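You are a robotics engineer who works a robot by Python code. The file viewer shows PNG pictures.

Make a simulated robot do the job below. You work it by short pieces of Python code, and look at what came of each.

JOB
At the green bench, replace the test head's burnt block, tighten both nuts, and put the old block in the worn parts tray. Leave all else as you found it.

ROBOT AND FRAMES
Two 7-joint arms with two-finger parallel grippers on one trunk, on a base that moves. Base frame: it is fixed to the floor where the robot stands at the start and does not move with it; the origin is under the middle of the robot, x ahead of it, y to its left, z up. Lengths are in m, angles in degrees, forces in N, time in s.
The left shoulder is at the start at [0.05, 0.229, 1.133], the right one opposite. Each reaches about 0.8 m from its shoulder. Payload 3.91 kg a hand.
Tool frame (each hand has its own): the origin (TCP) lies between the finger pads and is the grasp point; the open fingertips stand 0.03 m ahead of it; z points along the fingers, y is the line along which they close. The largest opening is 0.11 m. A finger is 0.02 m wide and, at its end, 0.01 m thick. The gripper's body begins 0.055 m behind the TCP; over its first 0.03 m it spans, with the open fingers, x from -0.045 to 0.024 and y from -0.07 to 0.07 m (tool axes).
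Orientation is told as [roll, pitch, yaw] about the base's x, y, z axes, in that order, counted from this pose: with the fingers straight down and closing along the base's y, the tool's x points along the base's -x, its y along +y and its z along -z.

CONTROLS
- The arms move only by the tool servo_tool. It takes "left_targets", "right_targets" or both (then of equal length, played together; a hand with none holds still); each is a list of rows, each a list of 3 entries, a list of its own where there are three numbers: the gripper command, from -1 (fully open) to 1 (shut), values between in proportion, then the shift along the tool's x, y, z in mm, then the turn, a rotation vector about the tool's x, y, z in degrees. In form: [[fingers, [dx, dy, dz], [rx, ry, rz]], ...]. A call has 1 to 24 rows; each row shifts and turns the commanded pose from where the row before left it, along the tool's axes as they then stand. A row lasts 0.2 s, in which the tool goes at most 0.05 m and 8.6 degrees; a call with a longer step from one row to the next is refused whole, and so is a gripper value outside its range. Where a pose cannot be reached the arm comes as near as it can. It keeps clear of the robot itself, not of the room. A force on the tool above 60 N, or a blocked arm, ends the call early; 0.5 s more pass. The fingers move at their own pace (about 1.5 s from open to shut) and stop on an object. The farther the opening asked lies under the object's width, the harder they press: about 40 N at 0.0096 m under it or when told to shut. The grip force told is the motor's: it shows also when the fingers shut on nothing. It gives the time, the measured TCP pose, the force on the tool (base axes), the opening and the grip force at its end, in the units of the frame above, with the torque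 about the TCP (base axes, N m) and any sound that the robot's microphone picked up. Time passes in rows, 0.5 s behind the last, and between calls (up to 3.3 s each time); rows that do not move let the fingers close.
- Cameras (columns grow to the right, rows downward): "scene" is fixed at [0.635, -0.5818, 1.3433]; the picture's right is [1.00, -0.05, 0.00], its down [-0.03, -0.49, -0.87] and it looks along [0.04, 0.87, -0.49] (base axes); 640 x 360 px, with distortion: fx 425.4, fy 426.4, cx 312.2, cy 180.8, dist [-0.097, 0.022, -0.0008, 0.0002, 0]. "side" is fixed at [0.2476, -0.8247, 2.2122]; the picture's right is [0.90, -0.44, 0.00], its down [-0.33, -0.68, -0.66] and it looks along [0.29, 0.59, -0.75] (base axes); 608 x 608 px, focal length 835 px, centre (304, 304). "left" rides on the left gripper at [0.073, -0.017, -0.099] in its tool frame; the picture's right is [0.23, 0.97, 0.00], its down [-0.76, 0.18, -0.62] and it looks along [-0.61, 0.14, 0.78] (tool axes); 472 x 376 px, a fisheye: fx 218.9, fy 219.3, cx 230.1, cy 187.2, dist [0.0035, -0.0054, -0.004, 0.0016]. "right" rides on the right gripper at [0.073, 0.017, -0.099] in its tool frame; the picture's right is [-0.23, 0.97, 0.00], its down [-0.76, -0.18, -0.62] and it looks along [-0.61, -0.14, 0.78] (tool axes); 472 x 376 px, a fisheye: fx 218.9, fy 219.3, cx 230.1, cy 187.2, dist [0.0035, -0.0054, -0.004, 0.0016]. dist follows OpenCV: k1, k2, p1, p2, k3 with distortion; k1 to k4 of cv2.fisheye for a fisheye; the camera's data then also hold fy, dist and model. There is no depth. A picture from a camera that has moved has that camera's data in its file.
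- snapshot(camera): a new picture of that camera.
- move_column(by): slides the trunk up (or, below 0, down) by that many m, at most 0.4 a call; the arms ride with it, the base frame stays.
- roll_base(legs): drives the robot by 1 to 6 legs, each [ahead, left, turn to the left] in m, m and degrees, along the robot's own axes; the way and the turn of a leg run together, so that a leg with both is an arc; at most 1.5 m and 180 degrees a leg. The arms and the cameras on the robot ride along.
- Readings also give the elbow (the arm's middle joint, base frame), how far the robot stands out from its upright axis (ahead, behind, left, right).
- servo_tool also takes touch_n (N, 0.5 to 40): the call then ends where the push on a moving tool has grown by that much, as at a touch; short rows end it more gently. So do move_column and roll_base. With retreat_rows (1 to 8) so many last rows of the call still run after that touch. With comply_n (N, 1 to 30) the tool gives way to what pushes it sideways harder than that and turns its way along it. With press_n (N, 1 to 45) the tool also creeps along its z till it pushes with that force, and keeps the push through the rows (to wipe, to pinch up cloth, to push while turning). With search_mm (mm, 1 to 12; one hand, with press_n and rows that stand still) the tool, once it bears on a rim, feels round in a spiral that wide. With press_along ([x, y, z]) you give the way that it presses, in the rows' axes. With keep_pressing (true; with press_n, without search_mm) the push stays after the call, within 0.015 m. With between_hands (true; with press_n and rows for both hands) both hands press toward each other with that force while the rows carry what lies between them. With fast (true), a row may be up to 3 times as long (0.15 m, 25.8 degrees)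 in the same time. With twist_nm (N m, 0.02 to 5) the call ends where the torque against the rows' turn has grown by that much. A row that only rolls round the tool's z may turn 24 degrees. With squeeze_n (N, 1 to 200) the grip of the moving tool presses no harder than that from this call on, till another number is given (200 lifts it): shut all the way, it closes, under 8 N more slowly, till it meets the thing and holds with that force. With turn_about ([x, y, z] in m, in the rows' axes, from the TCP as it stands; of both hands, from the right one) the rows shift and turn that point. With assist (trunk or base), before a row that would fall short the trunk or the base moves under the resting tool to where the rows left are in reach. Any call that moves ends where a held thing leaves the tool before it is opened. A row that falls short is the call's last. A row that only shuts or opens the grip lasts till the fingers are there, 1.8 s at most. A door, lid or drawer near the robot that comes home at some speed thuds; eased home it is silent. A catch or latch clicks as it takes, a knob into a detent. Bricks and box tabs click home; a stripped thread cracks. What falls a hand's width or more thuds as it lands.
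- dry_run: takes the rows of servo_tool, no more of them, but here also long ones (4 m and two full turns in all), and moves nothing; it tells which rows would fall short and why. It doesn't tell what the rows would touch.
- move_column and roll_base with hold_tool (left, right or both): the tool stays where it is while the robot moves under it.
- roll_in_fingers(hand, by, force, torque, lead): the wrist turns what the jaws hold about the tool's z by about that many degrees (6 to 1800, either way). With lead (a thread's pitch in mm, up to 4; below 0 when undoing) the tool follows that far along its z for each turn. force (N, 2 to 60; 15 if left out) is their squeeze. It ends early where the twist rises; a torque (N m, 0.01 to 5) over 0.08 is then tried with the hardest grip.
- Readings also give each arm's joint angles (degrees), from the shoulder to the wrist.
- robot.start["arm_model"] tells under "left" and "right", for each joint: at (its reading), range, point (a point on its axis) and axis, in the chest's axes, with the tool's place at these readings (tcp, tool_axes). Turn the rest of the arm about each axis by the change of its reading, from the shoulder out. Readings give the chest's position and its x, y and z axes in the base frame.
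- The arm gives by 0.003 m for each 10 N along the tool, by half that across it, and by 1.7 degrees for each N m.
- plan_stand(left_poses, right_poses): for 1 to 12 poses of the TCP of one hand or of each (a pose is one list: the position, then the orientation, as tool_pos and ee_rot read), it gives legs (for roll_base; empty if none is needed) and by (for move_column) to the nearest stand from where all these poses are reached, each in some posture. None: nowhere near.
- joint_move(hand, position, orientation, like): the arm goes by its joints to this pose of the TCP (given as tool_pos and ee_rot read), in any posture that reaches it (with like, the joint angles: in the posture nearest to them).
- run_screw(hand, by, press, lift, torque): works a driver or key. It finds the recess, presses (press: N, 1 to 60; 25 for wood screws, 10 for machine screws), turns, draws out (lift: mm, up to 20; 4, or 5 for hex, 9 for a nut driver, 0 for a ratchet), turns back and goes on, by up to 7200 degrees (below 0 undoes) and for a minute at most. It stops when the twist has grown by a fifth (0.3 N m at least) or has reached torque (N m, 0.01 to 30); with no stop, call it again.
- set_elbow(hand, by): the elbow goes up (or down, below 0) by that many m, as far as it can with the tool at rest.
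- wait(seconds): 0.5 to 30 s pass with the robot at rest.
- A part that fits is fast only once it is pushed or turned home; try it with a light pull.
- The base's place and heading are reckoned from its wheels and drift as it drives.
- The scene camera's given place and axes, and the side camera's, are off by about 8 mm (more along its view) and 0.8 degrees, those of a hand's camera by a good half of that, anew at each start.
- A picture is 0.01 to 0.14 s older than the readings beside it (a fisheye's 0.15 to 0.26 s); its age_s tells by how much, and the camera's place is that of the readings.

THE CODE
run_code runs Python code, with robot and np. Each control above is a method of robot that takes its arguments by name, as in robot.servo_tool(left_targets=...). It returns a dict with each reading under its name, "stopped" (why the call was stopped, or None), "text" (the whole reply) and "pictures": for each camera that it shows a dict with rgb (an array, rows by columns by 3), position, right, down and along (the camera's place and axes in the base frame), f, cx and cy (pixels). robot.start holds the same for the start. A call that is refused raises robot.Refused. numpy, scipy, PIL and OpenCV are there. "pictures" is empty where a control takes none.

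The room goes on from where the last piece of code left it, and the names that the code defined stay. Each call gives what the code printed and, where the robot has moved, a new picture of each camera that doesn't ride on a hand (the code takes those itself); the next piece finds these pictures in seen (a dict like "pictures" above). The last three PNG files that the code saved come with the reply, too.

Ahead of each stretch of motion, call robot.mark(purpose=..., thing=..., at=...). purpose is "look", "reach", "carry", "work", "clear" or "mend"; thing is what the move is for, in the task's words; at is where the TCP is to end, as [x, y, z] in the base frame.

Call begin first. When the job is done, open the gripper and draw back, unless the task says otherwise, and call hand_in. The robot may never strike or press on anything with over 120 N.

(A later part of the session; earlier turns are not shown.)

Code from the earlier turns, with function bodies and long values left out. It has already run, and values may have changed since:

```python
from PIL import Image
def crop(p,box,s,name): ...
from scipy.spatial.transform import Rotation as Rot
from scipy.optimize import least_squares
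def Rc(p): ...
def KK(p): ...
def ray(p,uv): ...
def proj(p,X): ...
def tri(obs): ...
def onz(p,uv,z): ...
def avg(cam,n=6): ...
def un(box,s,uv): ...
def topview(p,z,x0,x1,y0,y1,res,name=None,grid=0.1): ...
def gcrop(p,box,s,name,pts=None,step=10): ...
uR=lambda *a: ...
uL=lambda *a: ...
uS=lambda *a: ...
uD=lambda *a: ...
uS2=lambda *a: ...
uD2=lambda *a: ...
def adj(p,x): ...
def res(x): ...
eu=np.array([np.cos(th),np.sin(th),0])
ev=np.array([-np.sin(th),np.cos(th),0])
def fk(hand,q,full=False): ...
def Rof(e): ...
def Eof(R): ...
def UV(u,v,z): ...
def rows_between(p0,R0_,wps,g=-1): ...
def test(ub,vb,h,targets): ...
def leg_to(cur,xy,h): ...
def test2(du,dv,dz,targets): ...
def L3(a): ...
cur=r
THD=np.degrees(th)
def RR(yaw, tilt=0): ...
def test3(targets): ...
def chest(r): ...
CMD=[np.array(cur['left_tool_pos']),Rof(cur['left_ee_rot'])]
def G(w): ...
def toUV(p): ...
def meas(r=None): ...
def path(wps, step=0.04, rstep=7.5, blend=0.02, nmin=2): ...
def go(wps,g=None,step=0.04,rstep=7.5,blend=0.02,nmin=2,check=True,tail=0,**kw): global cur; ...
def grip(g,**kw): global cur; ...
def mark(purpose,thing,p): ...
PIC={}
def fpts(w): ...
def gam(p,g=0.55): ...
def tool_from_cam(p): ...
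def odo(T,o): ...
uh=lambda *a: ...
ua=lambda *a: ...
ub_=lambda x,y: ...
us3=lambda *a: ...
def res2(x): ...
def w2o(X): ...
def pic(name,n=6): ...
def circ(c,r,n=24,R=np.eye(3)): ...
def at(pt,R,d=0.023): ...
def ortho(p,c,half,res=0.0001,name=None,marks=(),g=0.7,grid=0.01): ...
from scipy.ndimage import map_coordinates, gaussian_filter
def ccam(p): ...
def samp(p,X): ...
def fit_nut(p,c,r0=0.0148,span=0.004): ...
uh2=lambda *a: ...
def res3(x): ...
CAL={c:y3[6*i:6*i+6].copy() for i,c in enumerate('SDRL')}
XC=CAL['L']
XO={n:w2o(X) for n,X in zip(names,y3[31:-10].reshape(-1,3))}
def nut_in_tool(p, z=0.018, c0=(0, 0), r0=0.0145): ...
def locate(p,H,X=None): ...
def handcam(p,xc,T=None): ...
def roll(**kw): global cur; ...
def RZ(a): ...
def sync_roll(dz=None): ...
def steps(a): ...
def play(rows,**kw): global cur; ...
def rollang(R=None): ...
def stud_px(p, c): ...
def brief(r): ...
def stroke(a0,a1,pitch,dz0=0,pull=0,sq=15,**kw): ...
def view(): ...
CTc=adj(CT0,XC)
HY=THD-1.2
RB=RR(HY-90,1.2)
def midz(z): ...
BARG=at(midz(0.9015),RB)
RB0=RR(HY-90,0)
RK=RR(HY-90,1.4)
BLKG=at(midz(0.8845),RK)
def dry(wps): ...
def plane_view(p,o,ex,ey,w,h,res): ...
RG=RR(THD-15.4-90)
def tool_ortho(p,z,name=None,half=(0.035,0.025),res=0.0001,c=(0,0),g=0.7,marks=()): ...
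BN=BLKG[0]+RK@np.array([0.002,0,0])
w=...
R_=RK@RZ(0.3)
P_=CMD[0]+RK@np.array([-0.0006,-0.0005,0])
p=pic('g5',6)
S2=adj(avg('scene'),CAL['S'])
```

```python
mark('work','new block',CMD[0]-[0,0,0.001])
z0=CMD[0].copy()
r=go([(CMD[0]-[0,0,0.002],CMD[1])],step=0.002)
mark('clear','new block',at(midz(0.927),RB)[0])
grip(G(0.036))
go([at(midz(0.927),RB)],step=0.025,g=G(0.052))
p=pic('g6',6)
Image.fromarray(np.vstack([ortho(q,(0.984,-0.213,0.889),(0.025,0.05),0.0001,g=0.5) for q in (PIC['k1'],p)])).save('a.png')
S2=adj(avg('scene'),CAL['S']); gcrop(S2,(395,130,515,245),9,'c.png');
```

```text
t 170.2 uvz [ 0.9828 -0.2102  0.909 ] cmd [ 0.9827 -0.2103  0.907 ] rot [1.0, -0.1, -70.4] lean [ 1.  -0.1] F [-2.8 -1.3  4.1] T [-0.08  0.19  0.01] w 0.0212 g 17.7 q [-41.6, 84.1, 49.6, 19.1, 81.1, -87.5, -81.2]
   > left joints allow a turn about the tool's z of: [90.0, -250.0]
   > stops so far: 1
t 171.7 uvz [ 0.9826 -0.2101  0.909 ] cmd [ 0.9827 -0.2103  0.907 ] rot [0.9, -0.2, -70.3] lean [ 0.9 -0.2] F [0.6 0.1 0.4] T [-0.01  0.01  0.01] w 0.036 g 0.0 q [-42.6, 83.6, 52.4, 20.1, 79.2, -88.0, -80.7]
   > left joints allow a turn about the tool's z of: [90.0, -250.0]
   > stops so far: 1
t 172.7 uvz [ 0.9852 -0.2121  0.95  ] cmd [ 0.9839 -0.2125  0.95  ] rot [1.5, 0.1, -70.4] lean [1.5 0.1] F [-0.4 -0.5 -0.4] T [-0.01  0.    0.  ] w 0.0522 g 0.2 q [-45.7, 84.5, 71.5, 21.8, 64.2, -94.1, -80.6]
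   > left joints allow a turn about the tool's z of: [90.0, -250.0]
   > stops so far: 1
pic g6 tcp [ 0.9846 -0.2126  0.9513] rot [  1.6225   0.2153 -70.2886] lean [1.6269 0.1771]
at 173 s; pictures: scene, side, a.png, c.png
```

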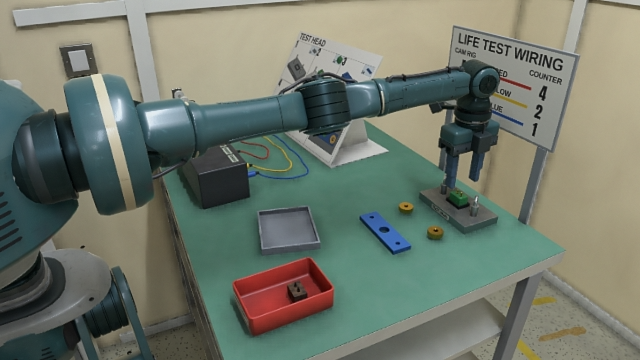

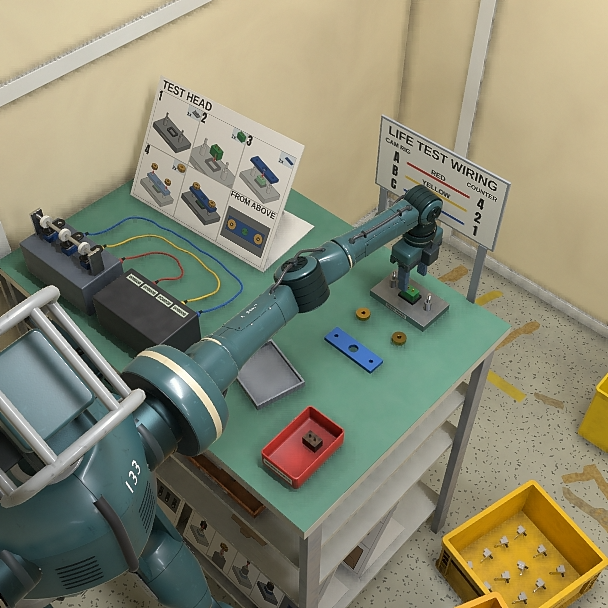

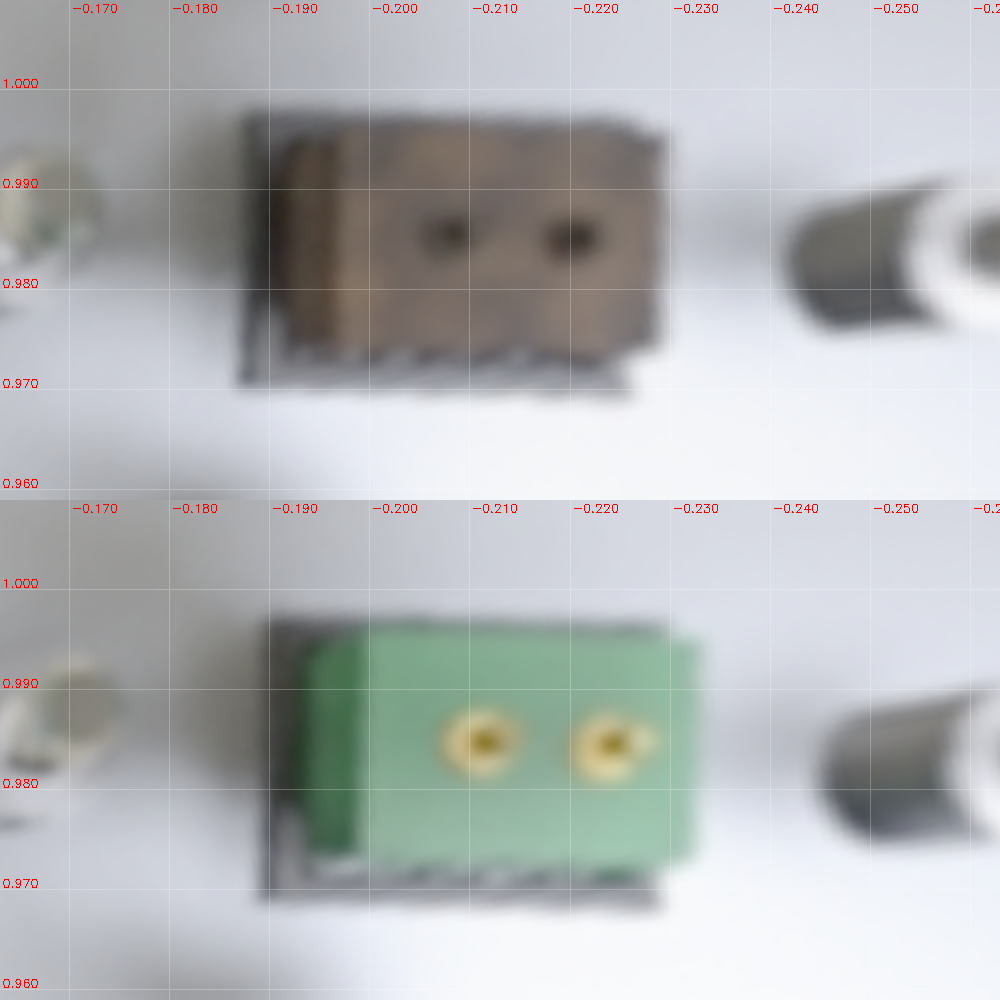

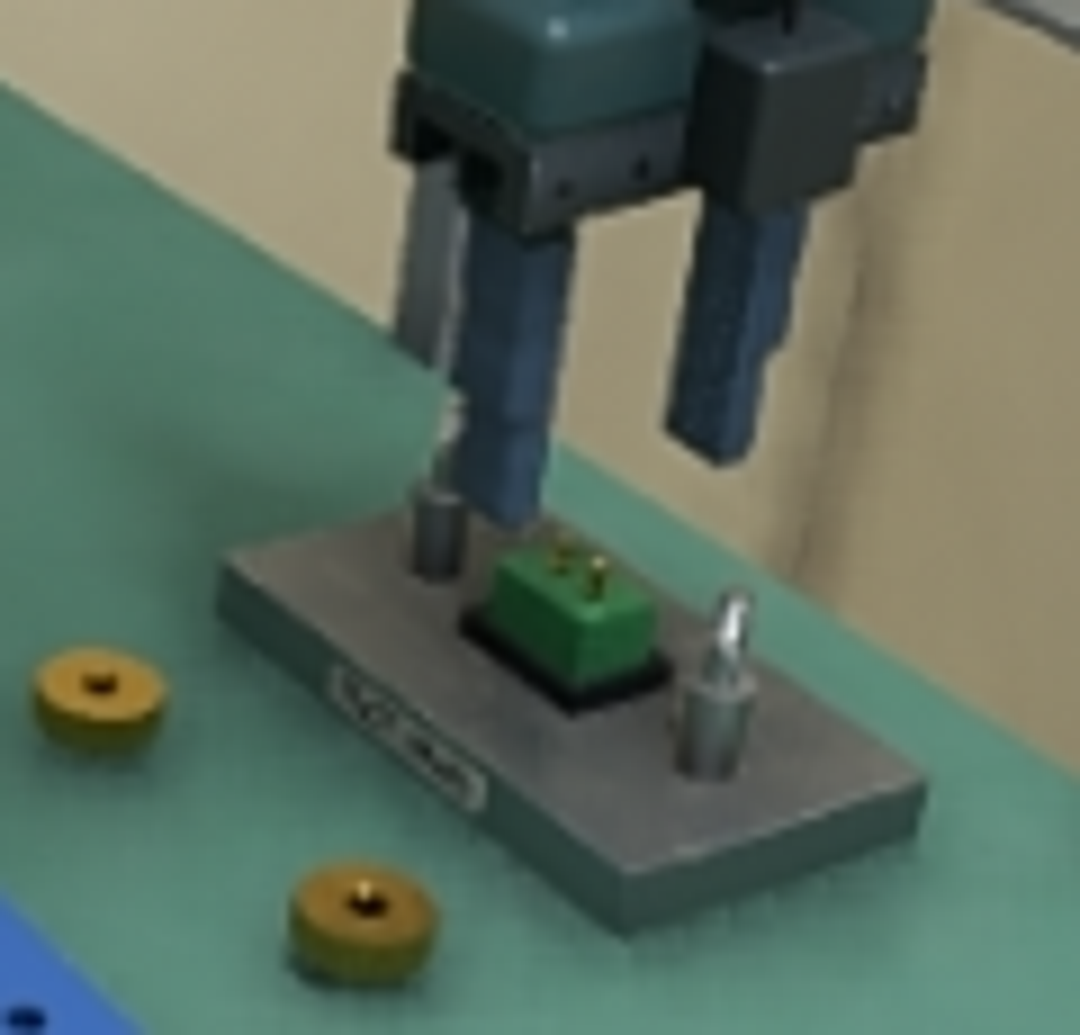

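```python
PBG=UV(0.80,-0.212,0.8838)
mark('reach','blue bar',PBG)
go([(UV(0.93,-0.2125,0.957),RB),(UV(0.803,-0.212,0.925),RB0),(PBG,RB0)],step=0.03,blend=0.025)
grip(1,squeeze_n=25)
p=pic('b4',6)
def bar_ortho(p): return tool_ortho(p,0.0225,half=(0.07,0.027),res=0.000125)
def bar_fit(p,z=0.0225):
    # centres of the near stud hole and the middle hole, in the tool frame
    q=handcam(p,XC,(np.zeros(3),Rof([0,0,THD]))); out=[]
    for c0,r0 in (((-0.0475,0),0.0042),((0,0),0.010)):
        c=np.array([c0[0],c0[1],-z]);span=0.003
        for it in range(3):
            a=np.linspace(0,2*np.pi,36,endpoint=False); rs=np.linspace(r0-span,r0+span,61)
            X=UV(*c)+rs[None,:,None]*(np.cos(a)[:,None,None]*eu+np.sin(a)[:,None,None]*ev)
            s=samp(q,X); f=s[...,2]-s[...,0]; d=np.gradient(gaussian_filter(f,(0,3)),axis=1); k=d.argmax(1)
            pts=np.stack([np.cos(a),np.sin(a)],1)*rs[k][:,None]
            so=least_squares(lambda x:(np.linalg.norm(pts-x[:2],axis=1)-x[2])/0.00015,[0,0,r0],loss='cauchy',x_scale=0.001); c[:2]+=so.x[:2]; span=0.002
        out.append(np.array([-c[0],c[1],so.x[2]]))
    return out
for n in ('b3','bar_down','b4'): print(n,bar_fit(PIC[n]))
dx=bar_fit(PIC['b4'])[0]-bar_fit(PIC['b3'])[0]
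BARN=BARG[0]-RB@np.array([dx[0],0,0])
mark('carry','blue bar',BARN)
go([(UV(0.805,-0.212,0.935),RB0),(UV(0.90,-0.212,0.965),RB),(BARN+[0,0,0.04]-eu*0.003,RB),(BARN+[0,0,0.028],RB)],step=0.025,blend=0.02)
p=pic('b5',6); print(bar_fit(p))
Image.fromarray(np.hstack([bar_ortho(PIC[n]) for n in ('b3','b5')])).save('a.png')
S2=adj(avg('scene'),CAL['S']); gcrop(S2,(395,130,515,245),9,'c.png');
```

```text
t 175.1 uvz [ 0.8016 -0.2125  0.8822] cmd [ 0.8    -0.212   0.8838] rot [0.4, 0.1, -70.0] lean [0.4 0.1] F [-0.  -0.1  0.9] T [0.01 0.01 0.02] w 0.0522 g 0.0 q [-50.9, 42.6, 76.8, 97.8, 63.0, -107.2, -46.4]
   > left joints allow a turn about the tool's z of: [130.0, -220.0]
   > stops so far: 1
t 176.2 uvz [ 0.8015 -0.2124  0.8824] cmd [ 0.8    -0.212   0.8838] rot [0.2, 0.1, -70.0] lean [0.2 0.1] F [0.1 0.3 0.1] T [-0.01  0.03 -0.02] w 0.0394 g 23.8 q [-50.9, 42.6, 76.8, 97.8, 63.0, -107.3, -46.4]
   > left joints allow a turn about the tool's z of: [130.0, -220.0]
   > stops so far: 1
pic b4 tcp [ 0.8011 -0.2123  0.8842] rot [  0.4396   0.2109 -69.9099] lean [0.4431 0.2034]
b3 [array([ 0.0482, -0.0001,  0.0043]), array([0.0008, 0.0002, 0.0101])]
bar_down [array([ 0.0482, -0.0002,  0.0042]), array([ 0.0011, -0.0001,  0.0101])]
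b4 [array([0.0474, 0.    , 0.0043]), array([ 0.0001, -0.    ,  0.0101])]
t 179.0 uvz [ 0.9862 -0.2107  0.952 ] cmd [ 0.9839 -0.2117  0.9525] rot [1.4, 0.4, -70.1] lean [1.4 0.4] F [-0.4 -0.2 -0.3] T [-0.02 -0.02  0.03] w 0.0394 g 23.3 q [-45.3, 85.2, 71.5, 20.8, 63.7, -94.3, -80.8]
   > left joints allow a turn about the tool's z of: [90.0, -250.0]
   > stops so far: 1
pic b5 tcp [ 0.9852 -0.2124  0.9526] rot [  1.6724   0.444  -70.1357] lean [1.681  0.4089]
[array([ 0.0473, -0.    ,  0.0043]), array([0.    , 0.    , 0.0101])]
at 179 s; pictures: scene, side, a.png, c.png
```

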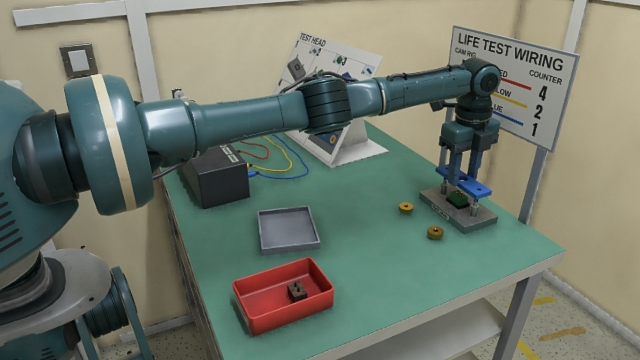

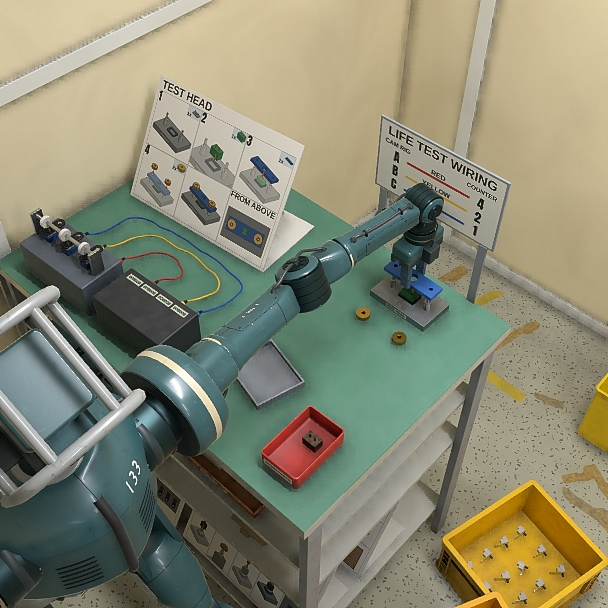

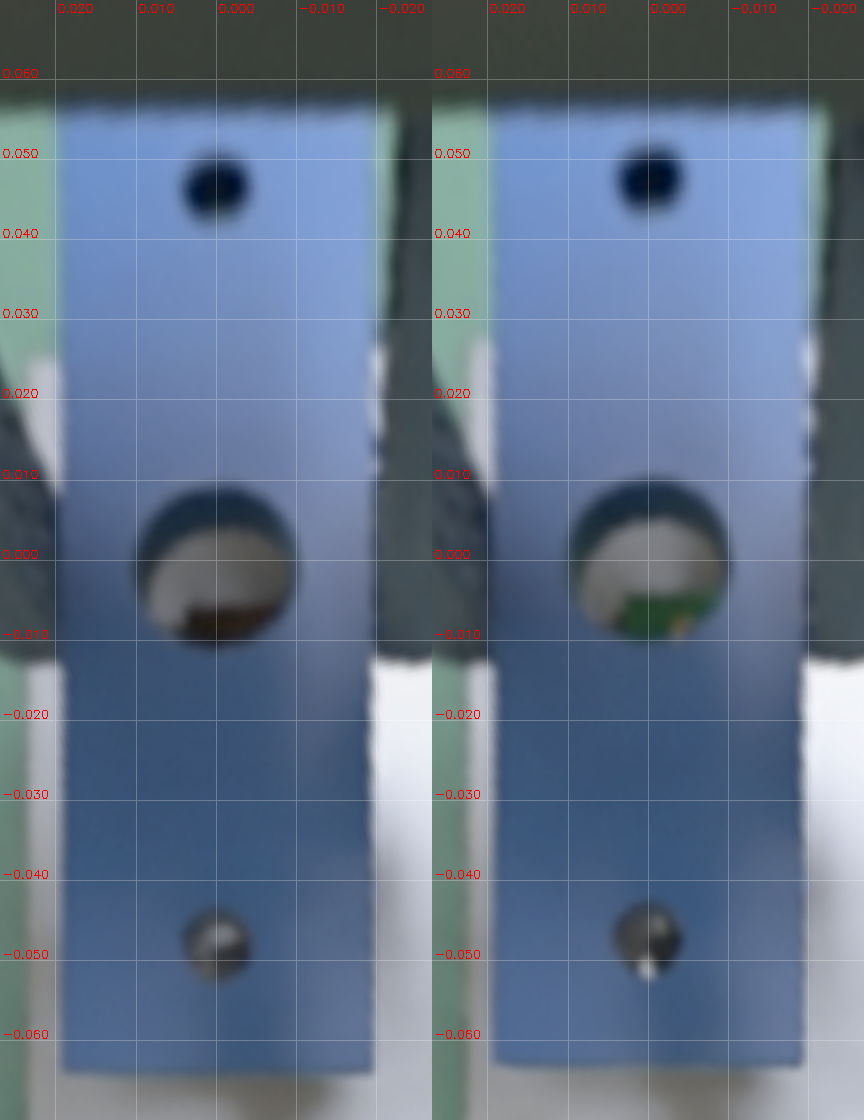

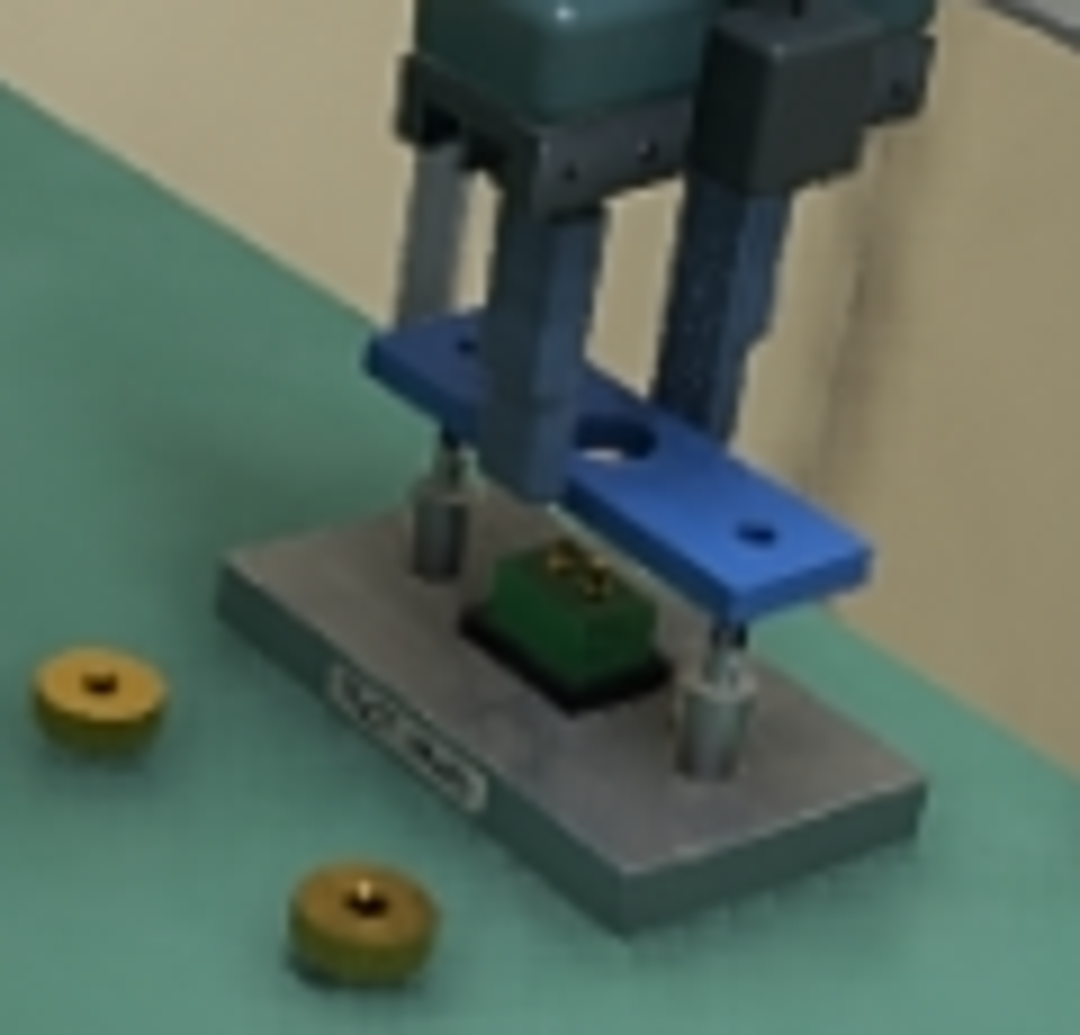

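```python
ha=np.array([np.cos(np.radians(HY)),np.sin(np.radians(HY)),0]); hb=np.array([-ha[1],ha[0],0]); HC=np.r_[XO['hole'][:2],0.8689]
def head_fit(p,A=0.0445,B=0.0745,free=False,draw=None):
    # correction of the tool's pose (shift, yaw) that puts the plate's edges where the picture has them
    E=[]
    for s in (1,-1):
        for t in np.linspace(-0.95,0.95,50): E.append((s,t,0))
        for t in np.linspace(-0.92,0.92,30): E.append((t,s,1))
    E=np.array(E); x=np.zeros(6)
    def cam(x): return handcam(p,XC,(p['tp']+x[:3],Rot.from_euler('z',x[3]).as_matrix()@p['tR']))
    for span in (0.006,0.003,0.002):
        c=cam(x); Pn=HC+np.outer(E[:,0]*(A+x[4]),ha)+np.outer(E[:,1]*(B+x[5]),hb)
        N=np.where(E[:,2:3]==0,np.outer(E[:,0],ha),np.outer(E[:,1],hb)); ds=np.linspace(-span-0.002,span+0.002,101)
        s=samp(c,Pn[:,None]+ds[None,:,None]*N[:,None]); f=gaussian_filter(s[...,1]-s[...,0],(0,3)); lum=s.mean(2)
        fi=f[:,:8].mean(1); fo=f[:,-8:].mean(1)
        ok=(fo>18)&(fi<6)&(np.abs(s[:,:8,2]-s[:,:8,0]).mean(1)<0.22*lum[:,:8].mean(1))&(lum[:,:8].mean(1)>60)
        k=np.abs(f-((fi+fo)/2)[:,None]).argmin(1); uv=proj(c,Pn+ds[k][:,None]*N)[ok]; Eo=E[ok]
        D=np.array([ray(CTc,a)[1] for a in uv])
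        def rs(x):
            R=Rot.from_euler('z',x[3]).as_matrix()@p['tR']; o=p['tp']+x[:3]+R@CTc['position']; d=D@R.T; X=o+d*((HC[2]-o[2])/d[:,2:3])-HC
            r=np.where(Eo[:,2]==0,X@ha-Eo[:,0]*(A+x[4]),X@hb-Eo[:,1]*(B+x[5]))/0.0003
            return np.r_[r,x[:2]/0.004,x[2]/(1e-5 if free else 0.002),x[4:]/(1 if free else 1e-5)]
        so=least_squares(rs,x,loss='soft_l1',x_scale=0.001); x=so.x
    c=cam(x)
    if draw: gcrop(gam(p),(60,0,400,260),3,draw,uv)
    print('  tcp',toUV(c['tp']),'yaw %.2f'%Eof(c['tR'])[2],'corr',toUV(x[:3]),'AB',A+x[4],B+x[5],'n',[int(((Eo[:,2]==e)&(Eo[:,e]==s)).sum()) for e in (0,1) for s in (1,-1)],'rms %.2f'%np.median(np.abs(so.fun)))
    return c
for n in ('b1','b2','b3','k1','k2','g6','b5','h4','h6','l3'):
    print(n); head_fit(PIC[n],free=True)
head_fit(PIC['b5'],draw='a.png');
```

```text
b1
  tcp [ 0.9837 -0.2121  0.9528] yaw -70.22 corr [ 0.0006  0.0004 -0.    ] AB 0.04534738006196122 0.07612352799811403 n [49, 28, 10, 2] rms 0.31
b2
  tcp [ 0.9844 -0.2146  0.9249] yaw -70.20 corr [ 0.0016 -0.0011 -0.    ] AB 0.04499828186876243 0.0749267047128218 n [29, 28, 18, 4] rms 0.28
b3
  tcp [ 0.9843 -0.213   0.9554] yaw -70.26 corr [ 0.0009 -0.     -0.    ] AB 0.045503530594115355 0.07659282932564657 n [31, 33, 13, 0] rms 0.27
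k1
  tcp [ 0.9824 -0.2143  0.95  ] yaw -70.06 corr [-0.0002 -0.0013 -0.    ] AB 0.045259595928536525 0.07586976901772198 n [36, 26, 17, 2] rms 0.27
k2
  tcp [ 0.9844 -0.2134  0.9087] yaw -70.24 corr [ 0.0012 -0.     -0.    ] AB 0.045145793151116775 0.07639493031319326 n [30, 41, 22, 0] rms 0.24
g6
  tcp [ 0.9856 -0.2115  0.9513] yaw -70.13 corr [ 0.001  0.001 -0.   ] AB 0.04641041723971909 0.07743910452274567 n [39, 24, 19, 4] rms 0.36
b5
  tcp [ 0.9852 -0.2124  0.9526] yaw -69.98 corr [ 0. -0. -0.] AB 0.0447178748060507 0.07533457716671559 n [30, 31, 15, 0] rms 0.25
h4
  tcp [ 0.9823 -0.2619  0.935 ] yaw 21.47 corr [ 0.0008 -0.0015 -0.    ] AB 0.046139888423354286 0.07517767939186153 n [1, 45, 11, 11] rms 0.72
h6
  tcp [ 0.9836 -0.2607  0.937 ] yaw 131.70 corr [ 0.0013 -0.     -0.    ] AB 0.0451390032986765 0.07311979893765481 n [50, 28, 0, 26] rms 0.32
l3
  tcp [ 0.9855 -0.1635  0.9352] yaw -85.53 corr [ 0.0027 -0.0002 -0.    ] AB 0.04511868540151488 0.0745 n [21, 10, 0, 0] rms 0.20
  tcp [ 0.9853 -0.2132  0.9516] yaw -69.96 corr [ 0.0001 -0.0008 -0.0009] AB 0.044500058057707056 0.07450000503731556 n [30, 32, 15, 0] rms 0.23
at 179 s; pictures: a.png
```

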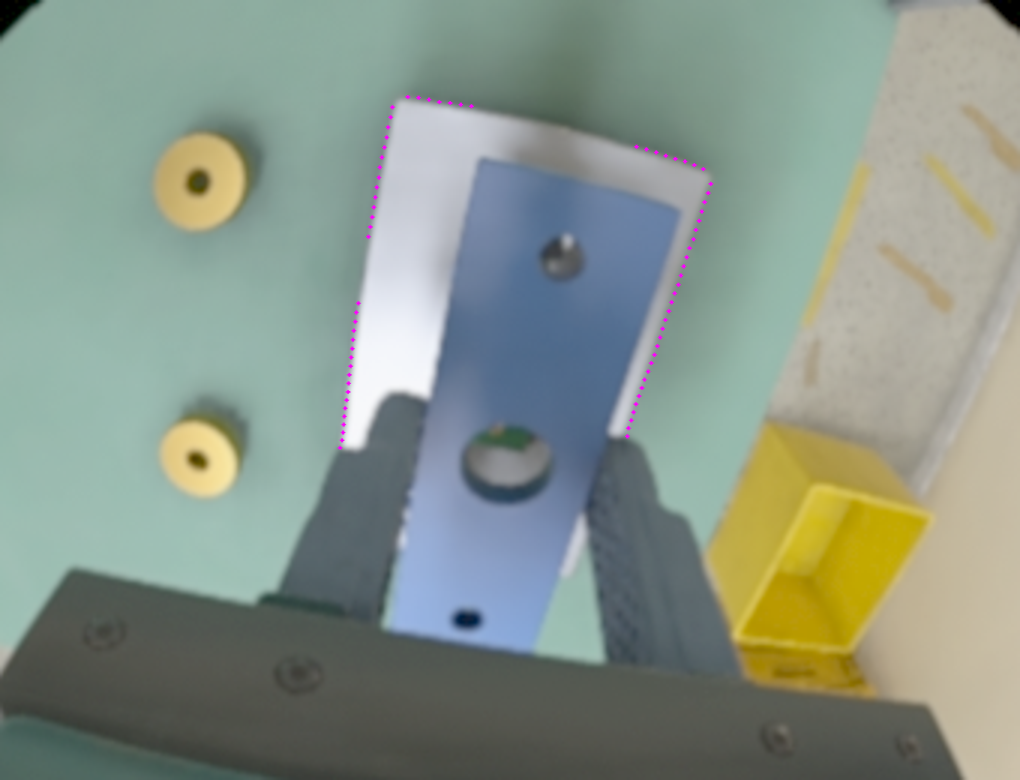

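```python
_hf=head_fit
def head_fit(p,**k): return _hf(p,A=0.0452,B=0.0757,**k)
for n in ('b2','b3','b5'):
    c=head_fit(PIC[n]); h=bar_fit(PIC['b3' if n=='b2' else n])[0]
    for zz in (0.0225,0.031):
        print(n,zz,[toUV(c['tp']+c['tR']@np.array([x_,h[1],zz])) for x_ in (h[0],h[0]-0.095)])
```

```text
tcp [ 0.9843 -0.2139  0.9257] yaw -70.25 corr [ 0.0015 -0.0003  0.0007] AB 0.045199913031263944 0.07570000171525651 n [27, 28, 18, 0] rms 0.29
b2 0.0225 [array([ 0.9858, -0.1657,  0.9031]), array([ 0.9836, -0.2607,  0.9033])]
b2 0.031 [array([ 0.986 , -0.1657,  0.8946]), array([ 0.9838, -0.2607,  0.8948])]
  tcp [ 0.9844 -0.2138  0.9542] yaw -70.24 corr [ 0.001  -0.0009 -0.0013] AB 0.0452000765255512 0.07570000529083486 n [32, 32, 13, 0] rms 0.27
b3 0.0225 [array([ 0.9859, -0.1657,  0.9315]), array([ 0.9837, -0.2607,  0.9319])]
b3 0.031 [array([ 0.9861, -0.1657,  0.923 ]), array([ 0.9839, -0.2607,  0.9234])]
  tcp [ 0.9851 -0.212   0.9546] yaw -69.95 corr [-0.0001  0.0003  0.002 ] AB 0.045199821618080886 0.07569999792583078 n [30, 32, 15, 0] rms 0.26
b5 0.0225 [array([ 0.9865, -0.1646,  0.9324]), array([ 0.9849, -0.2595,  0.9317])]
b5 0.031 [array([ 0.9868, -0.1645,  0.9239]), array([ 0.9851, -0.2595,  0.9232])]
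at 179 s; pictures: none, as the robot has not moved
```

```python
P_=CMD[0]-eu*0.001-ev*0.0007; R_=RB@RZ(0.2)
r=go([(P_-[0,0,0.003],R_),(np.r_[P_[:2],0.920],R_)],step=0.0025,blend=0.002,touch_n=6)
p=pic('b6',6); c=head_fit(p); gcrop(gam(p),(130,50,340,235),5,'a.png')
S2=adj(avg('scene'),CAL['S']); gcrop(S2,(395,130,515,245),9,'c.png');
```

```text
t 181.6 uvz [ 0.9827 -0.2127  0.9346] cmd [ 0.9827 -0.2127  0.9346] rot [1.6, 0.1, -70.1] lean [1.6 0.1] F [-0.3  0.3 -0.1] T [-0.02 -0.   -0.01] w 0.0394 g 23.2 q [-44.1, 82.6, 67.7, 24.3, 65.9, -92.9, -79.0]
   > left joints allow a turn about the tool's z of: [90.0, -250.0]
   > stops so far: 1
   > stopped in row 10 (left hand): the force on the tool changed by as much as was asked; the commanded pose now lies on the row's line, as far along as the tool got
pic b6 tcp [ 0.9828 -0.2142  0.934 ] rot [  1.6265   0.1933 -69.9916] lean [1.6296 0.1635]
  tcp [ 0.9846 -0.2136  0.936 ] yaw -69.87 corr [0.0018 0.0006 0.0021] AB 0.045200789000041194 0.07569942671978172 n [29, 27, 21, 1] rms 0.27
at 182 s; pictures: scene, side, a.png, c.png
```

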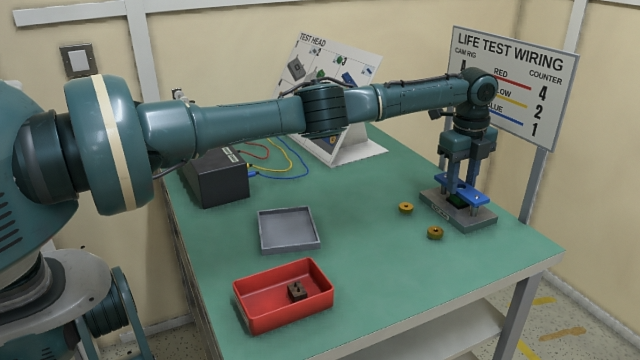

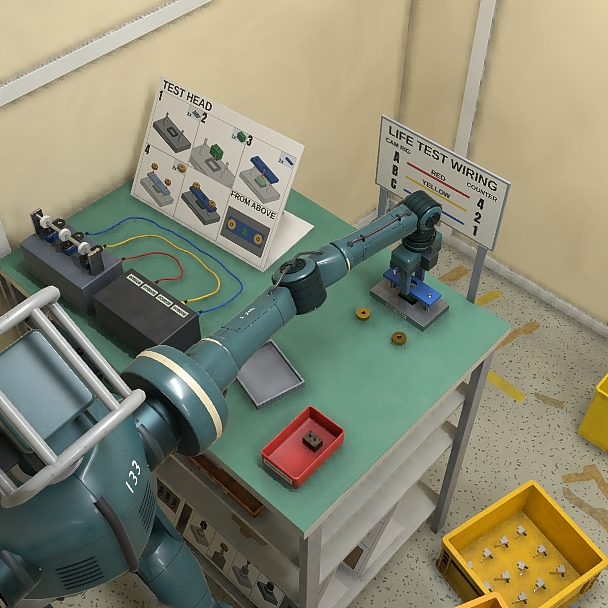

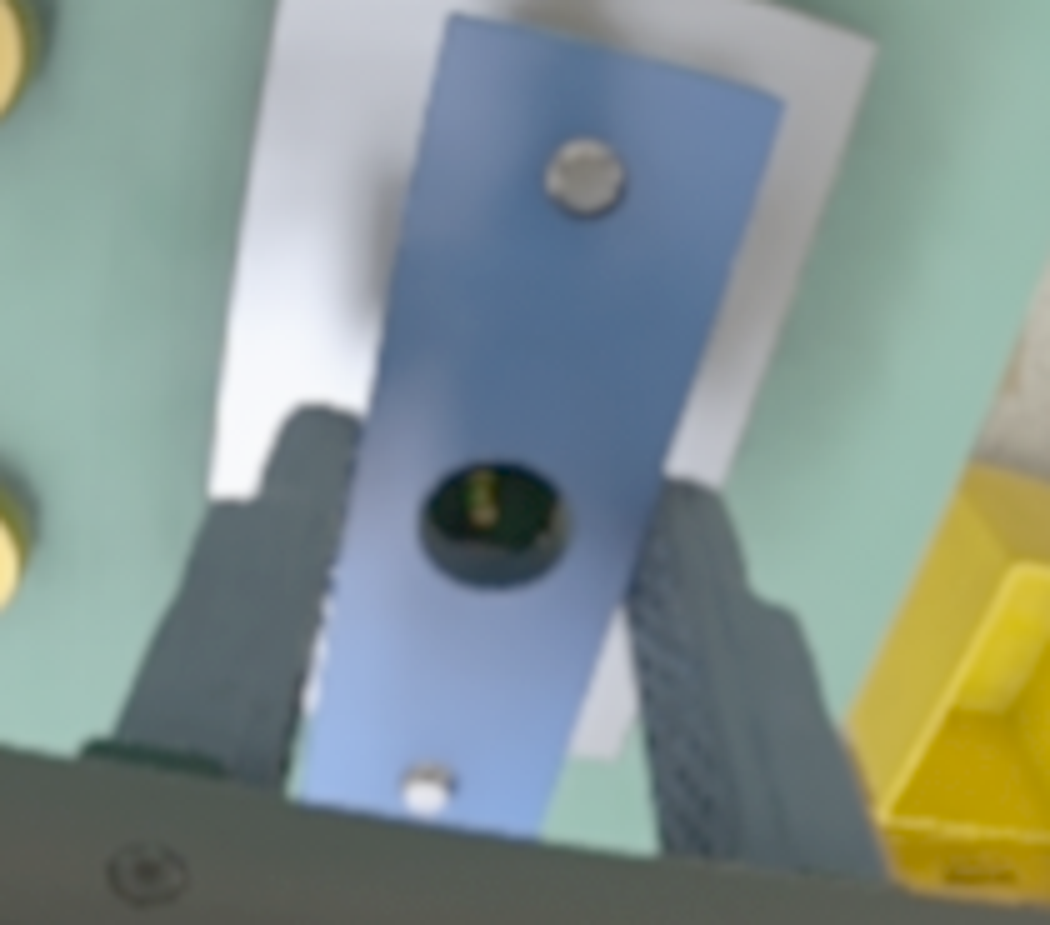

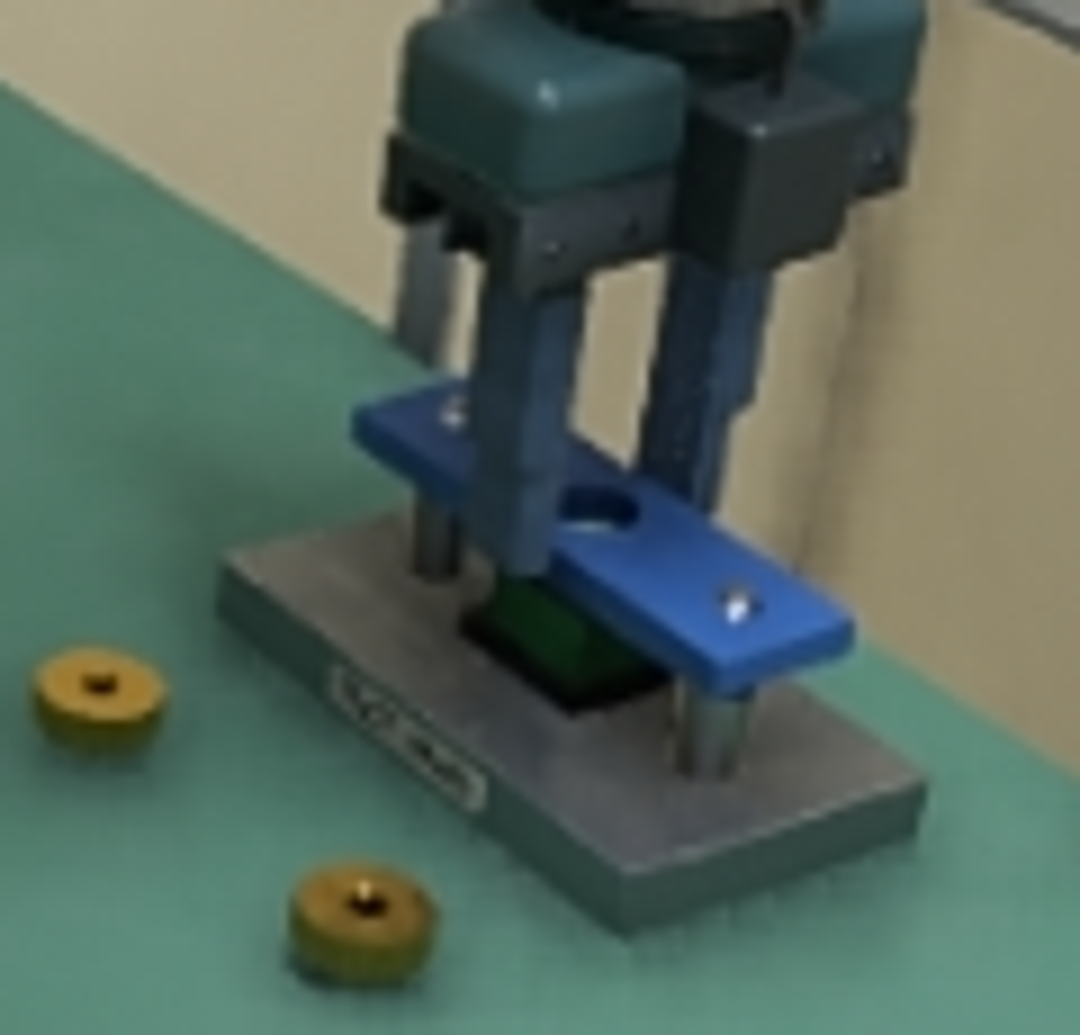

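```python
CMD[:]=[np.r_[P_[:2],0.9346],R_]
_go=go
def down(wps,**kw):
    # straight-down moves: after a touch the commanded pose stays on the line
    r=_go(wps,**kw)
    if r['stopped'] and 'line' in r['stopped']: CMD[:]=[np.r_[wps[-1][0][:2],r['left_tool_pos'][2]],wps[-1][1]]
    return r
P_=CMD[0]+ev*0.0007-eu*0.0002; R_=Rot.from_rotvec(ev*np.radians(0.3)).as_matrix()@R_@RZ(0.4)
r=down([(P_-[0,0,0.0003],R_),(np.r_[P_[:2],0.920],R_)],step=0.0015,blend=0.0005,touch_n=8)
p=pic('b7',6); c=head_fit(p); gcrop(gam(p),(130,50,340,235),5,'a.png')
S2=adj(avg('scene'),CAL['S']); gcrop(S2,(395,130,515,245),9,'c.png');
```

```text
t 183.3 uvz [ 0.9831 -0.2111  0.9344] cmd [ 0.9831 -0.2111  0.9344] rot [1.4, 0.6, -70.6] lean [1.4 0.6] F [-1.4 -1.2  1.2] T [0.01 0.04 0.11] w 0.0394 g 23.7 q [-43.6, 82.9, 66.5, 23.5, 66.5, -92.8, -79.9]
   > left joints allow a turn about the tool's z of: [90.0, -250.0]
   > stops so far: 1
   > stopped in row 6 (left hand): the force on the tool changed by as much as was asked; the commanded pose now lies on the row's line, as far along as the tool got
pic b7 tcp [ 0.9826 -0.2132  0.9353] rot [  1.4747   0.464  -70.6198] lean [1.4874 0.4206]
  tcp [ 0.9843 -0.2125  0.935 ] yaw -70.40 corr [ 0.0018  0.0008 -0.0003] AB 0.04520110916150847 0.07569933276752742 n [29, 27, 18, 2] rms 0.27
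at 183 s; pictures: scene, side, a.png, c.png
```

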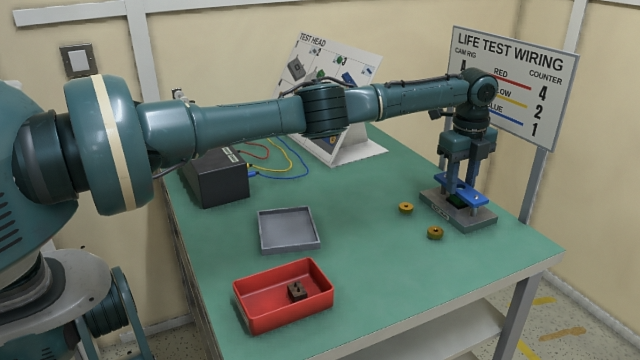

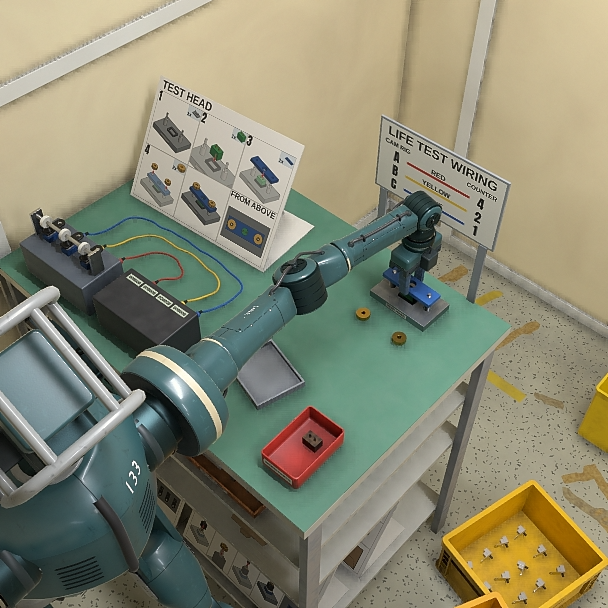

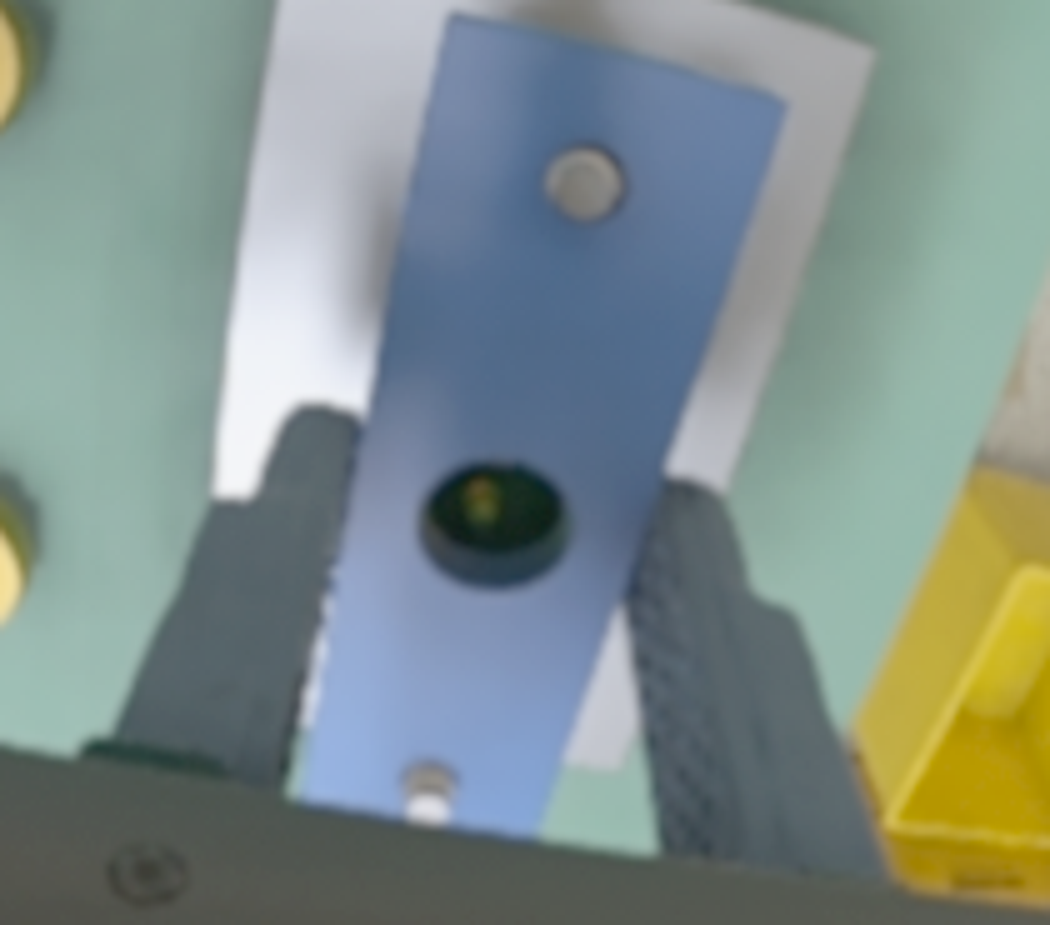

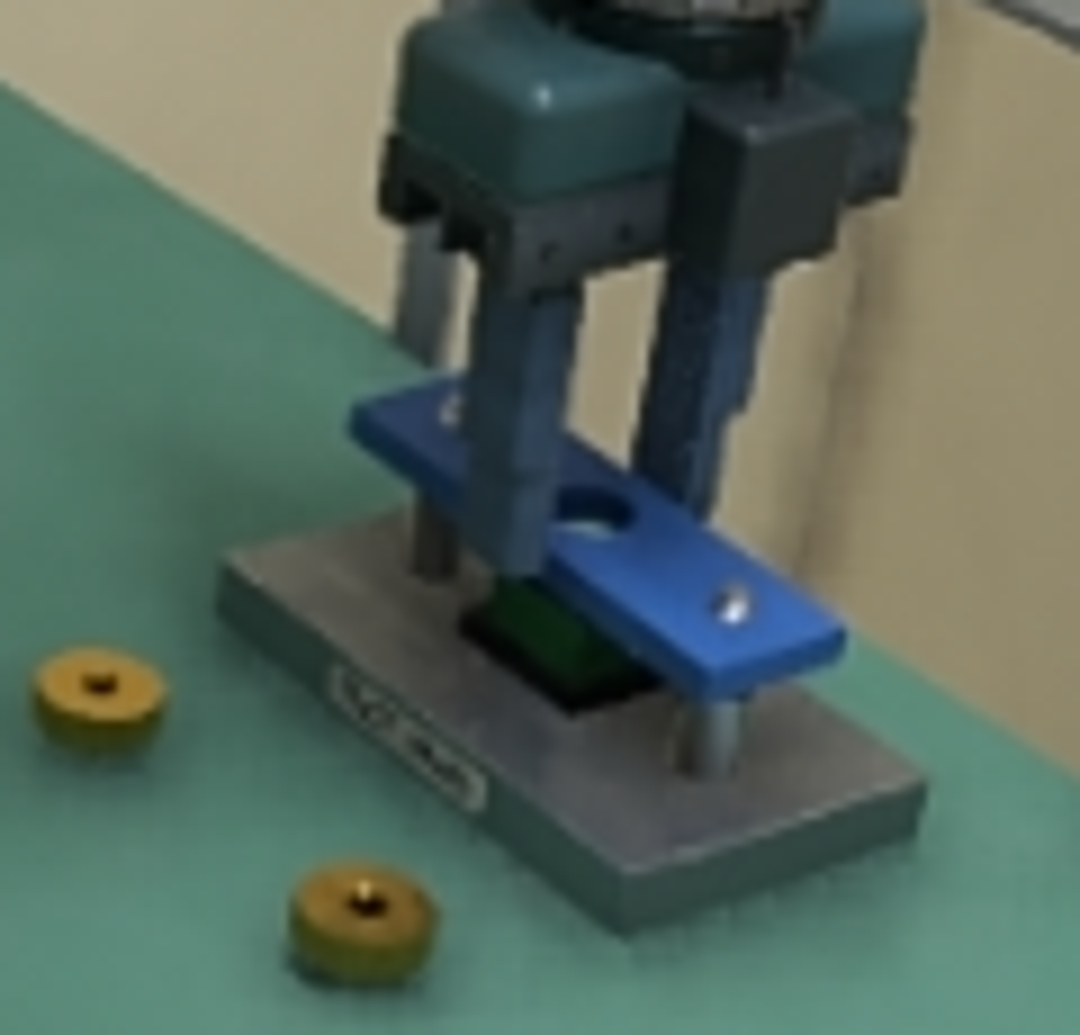

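```python
print(r['stopped'])
ims=[]
for n,zt in (('b2',0.0087),('b6',0.0185),('b7',0.018)):
    q=PIC[n]; c=head_fit(q)
    print(n,[toUV(c['tp']+c['tR']@np.array([x_,0,0.031])) for x_ in ((0.0482,-0.0468) if n=='b2' else (0.0473,-0.0477))])
    ims.append(np.vstack([tool_ortho(q,0.0225,half=(0.009,0.009),res=0.00004,c=(-0.0475,0),g=1,marks=[(-0.0482 if n=='b2' else -0.0473,0,0.0043)]),tool_ortho(q,zt,half=(0.009,0.009),res=0.00004,c=(-0.0475,0),g=1,marks=[(-0.0482 if n=='b2' else -0.0473,0,0.0032)])]))
Image.fromarray(np.hstack(ims)).save('a.png')
Image.fromarray(np.hstack([bar_ortho(PIC[n]) for n in ('b2','b6','b7')])).save('b.png')
```

```text
stopped in row 6 (left hand): the force on the tool changed by as much as was asked; the commanded pose now lies on the row's line, as far along as the tool got
  tcp [ 0.9843 -0.2139  0.9257] yaw -70.25 corr [ 0.0015 -0.0003  0.0007] AB 0.045199913031263944 0.07570000171525651 n [27, 28, 18, 0] rms 0.29
b2 [array([ 0.9861, -0.1658,  0.8946]), array([ 0.9839, -0.2607,  0.8948])]
  tcp [ 0.9846 -0.2136  0.936 ] yaw -69.87 corr [0.0018 0.0006 0.0021] AB 0.045200789000041194 0.07569942671978172 n [29, 27, 21, 1] rms 0.27
b6 [array([ 0.9863, -0.1662,  0.9052]), array([ 0.9847, -0.2612,  0.9049])]
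  tcp [ 0.9843 -0.2125  0.935 ] yaw -70.40 corr [ 0.0018  0.0008 -0.0003] AB 0.04520110916150847 0.07569933276752742 n [29, 27, 18, 2] rms 0.27
b7 [array([ 0.9864, -0.165 ,  0.9044]), array([ 0.9839, -0.2599,  0.9036])]
at 183 s; pictures: a.png, b.png
```

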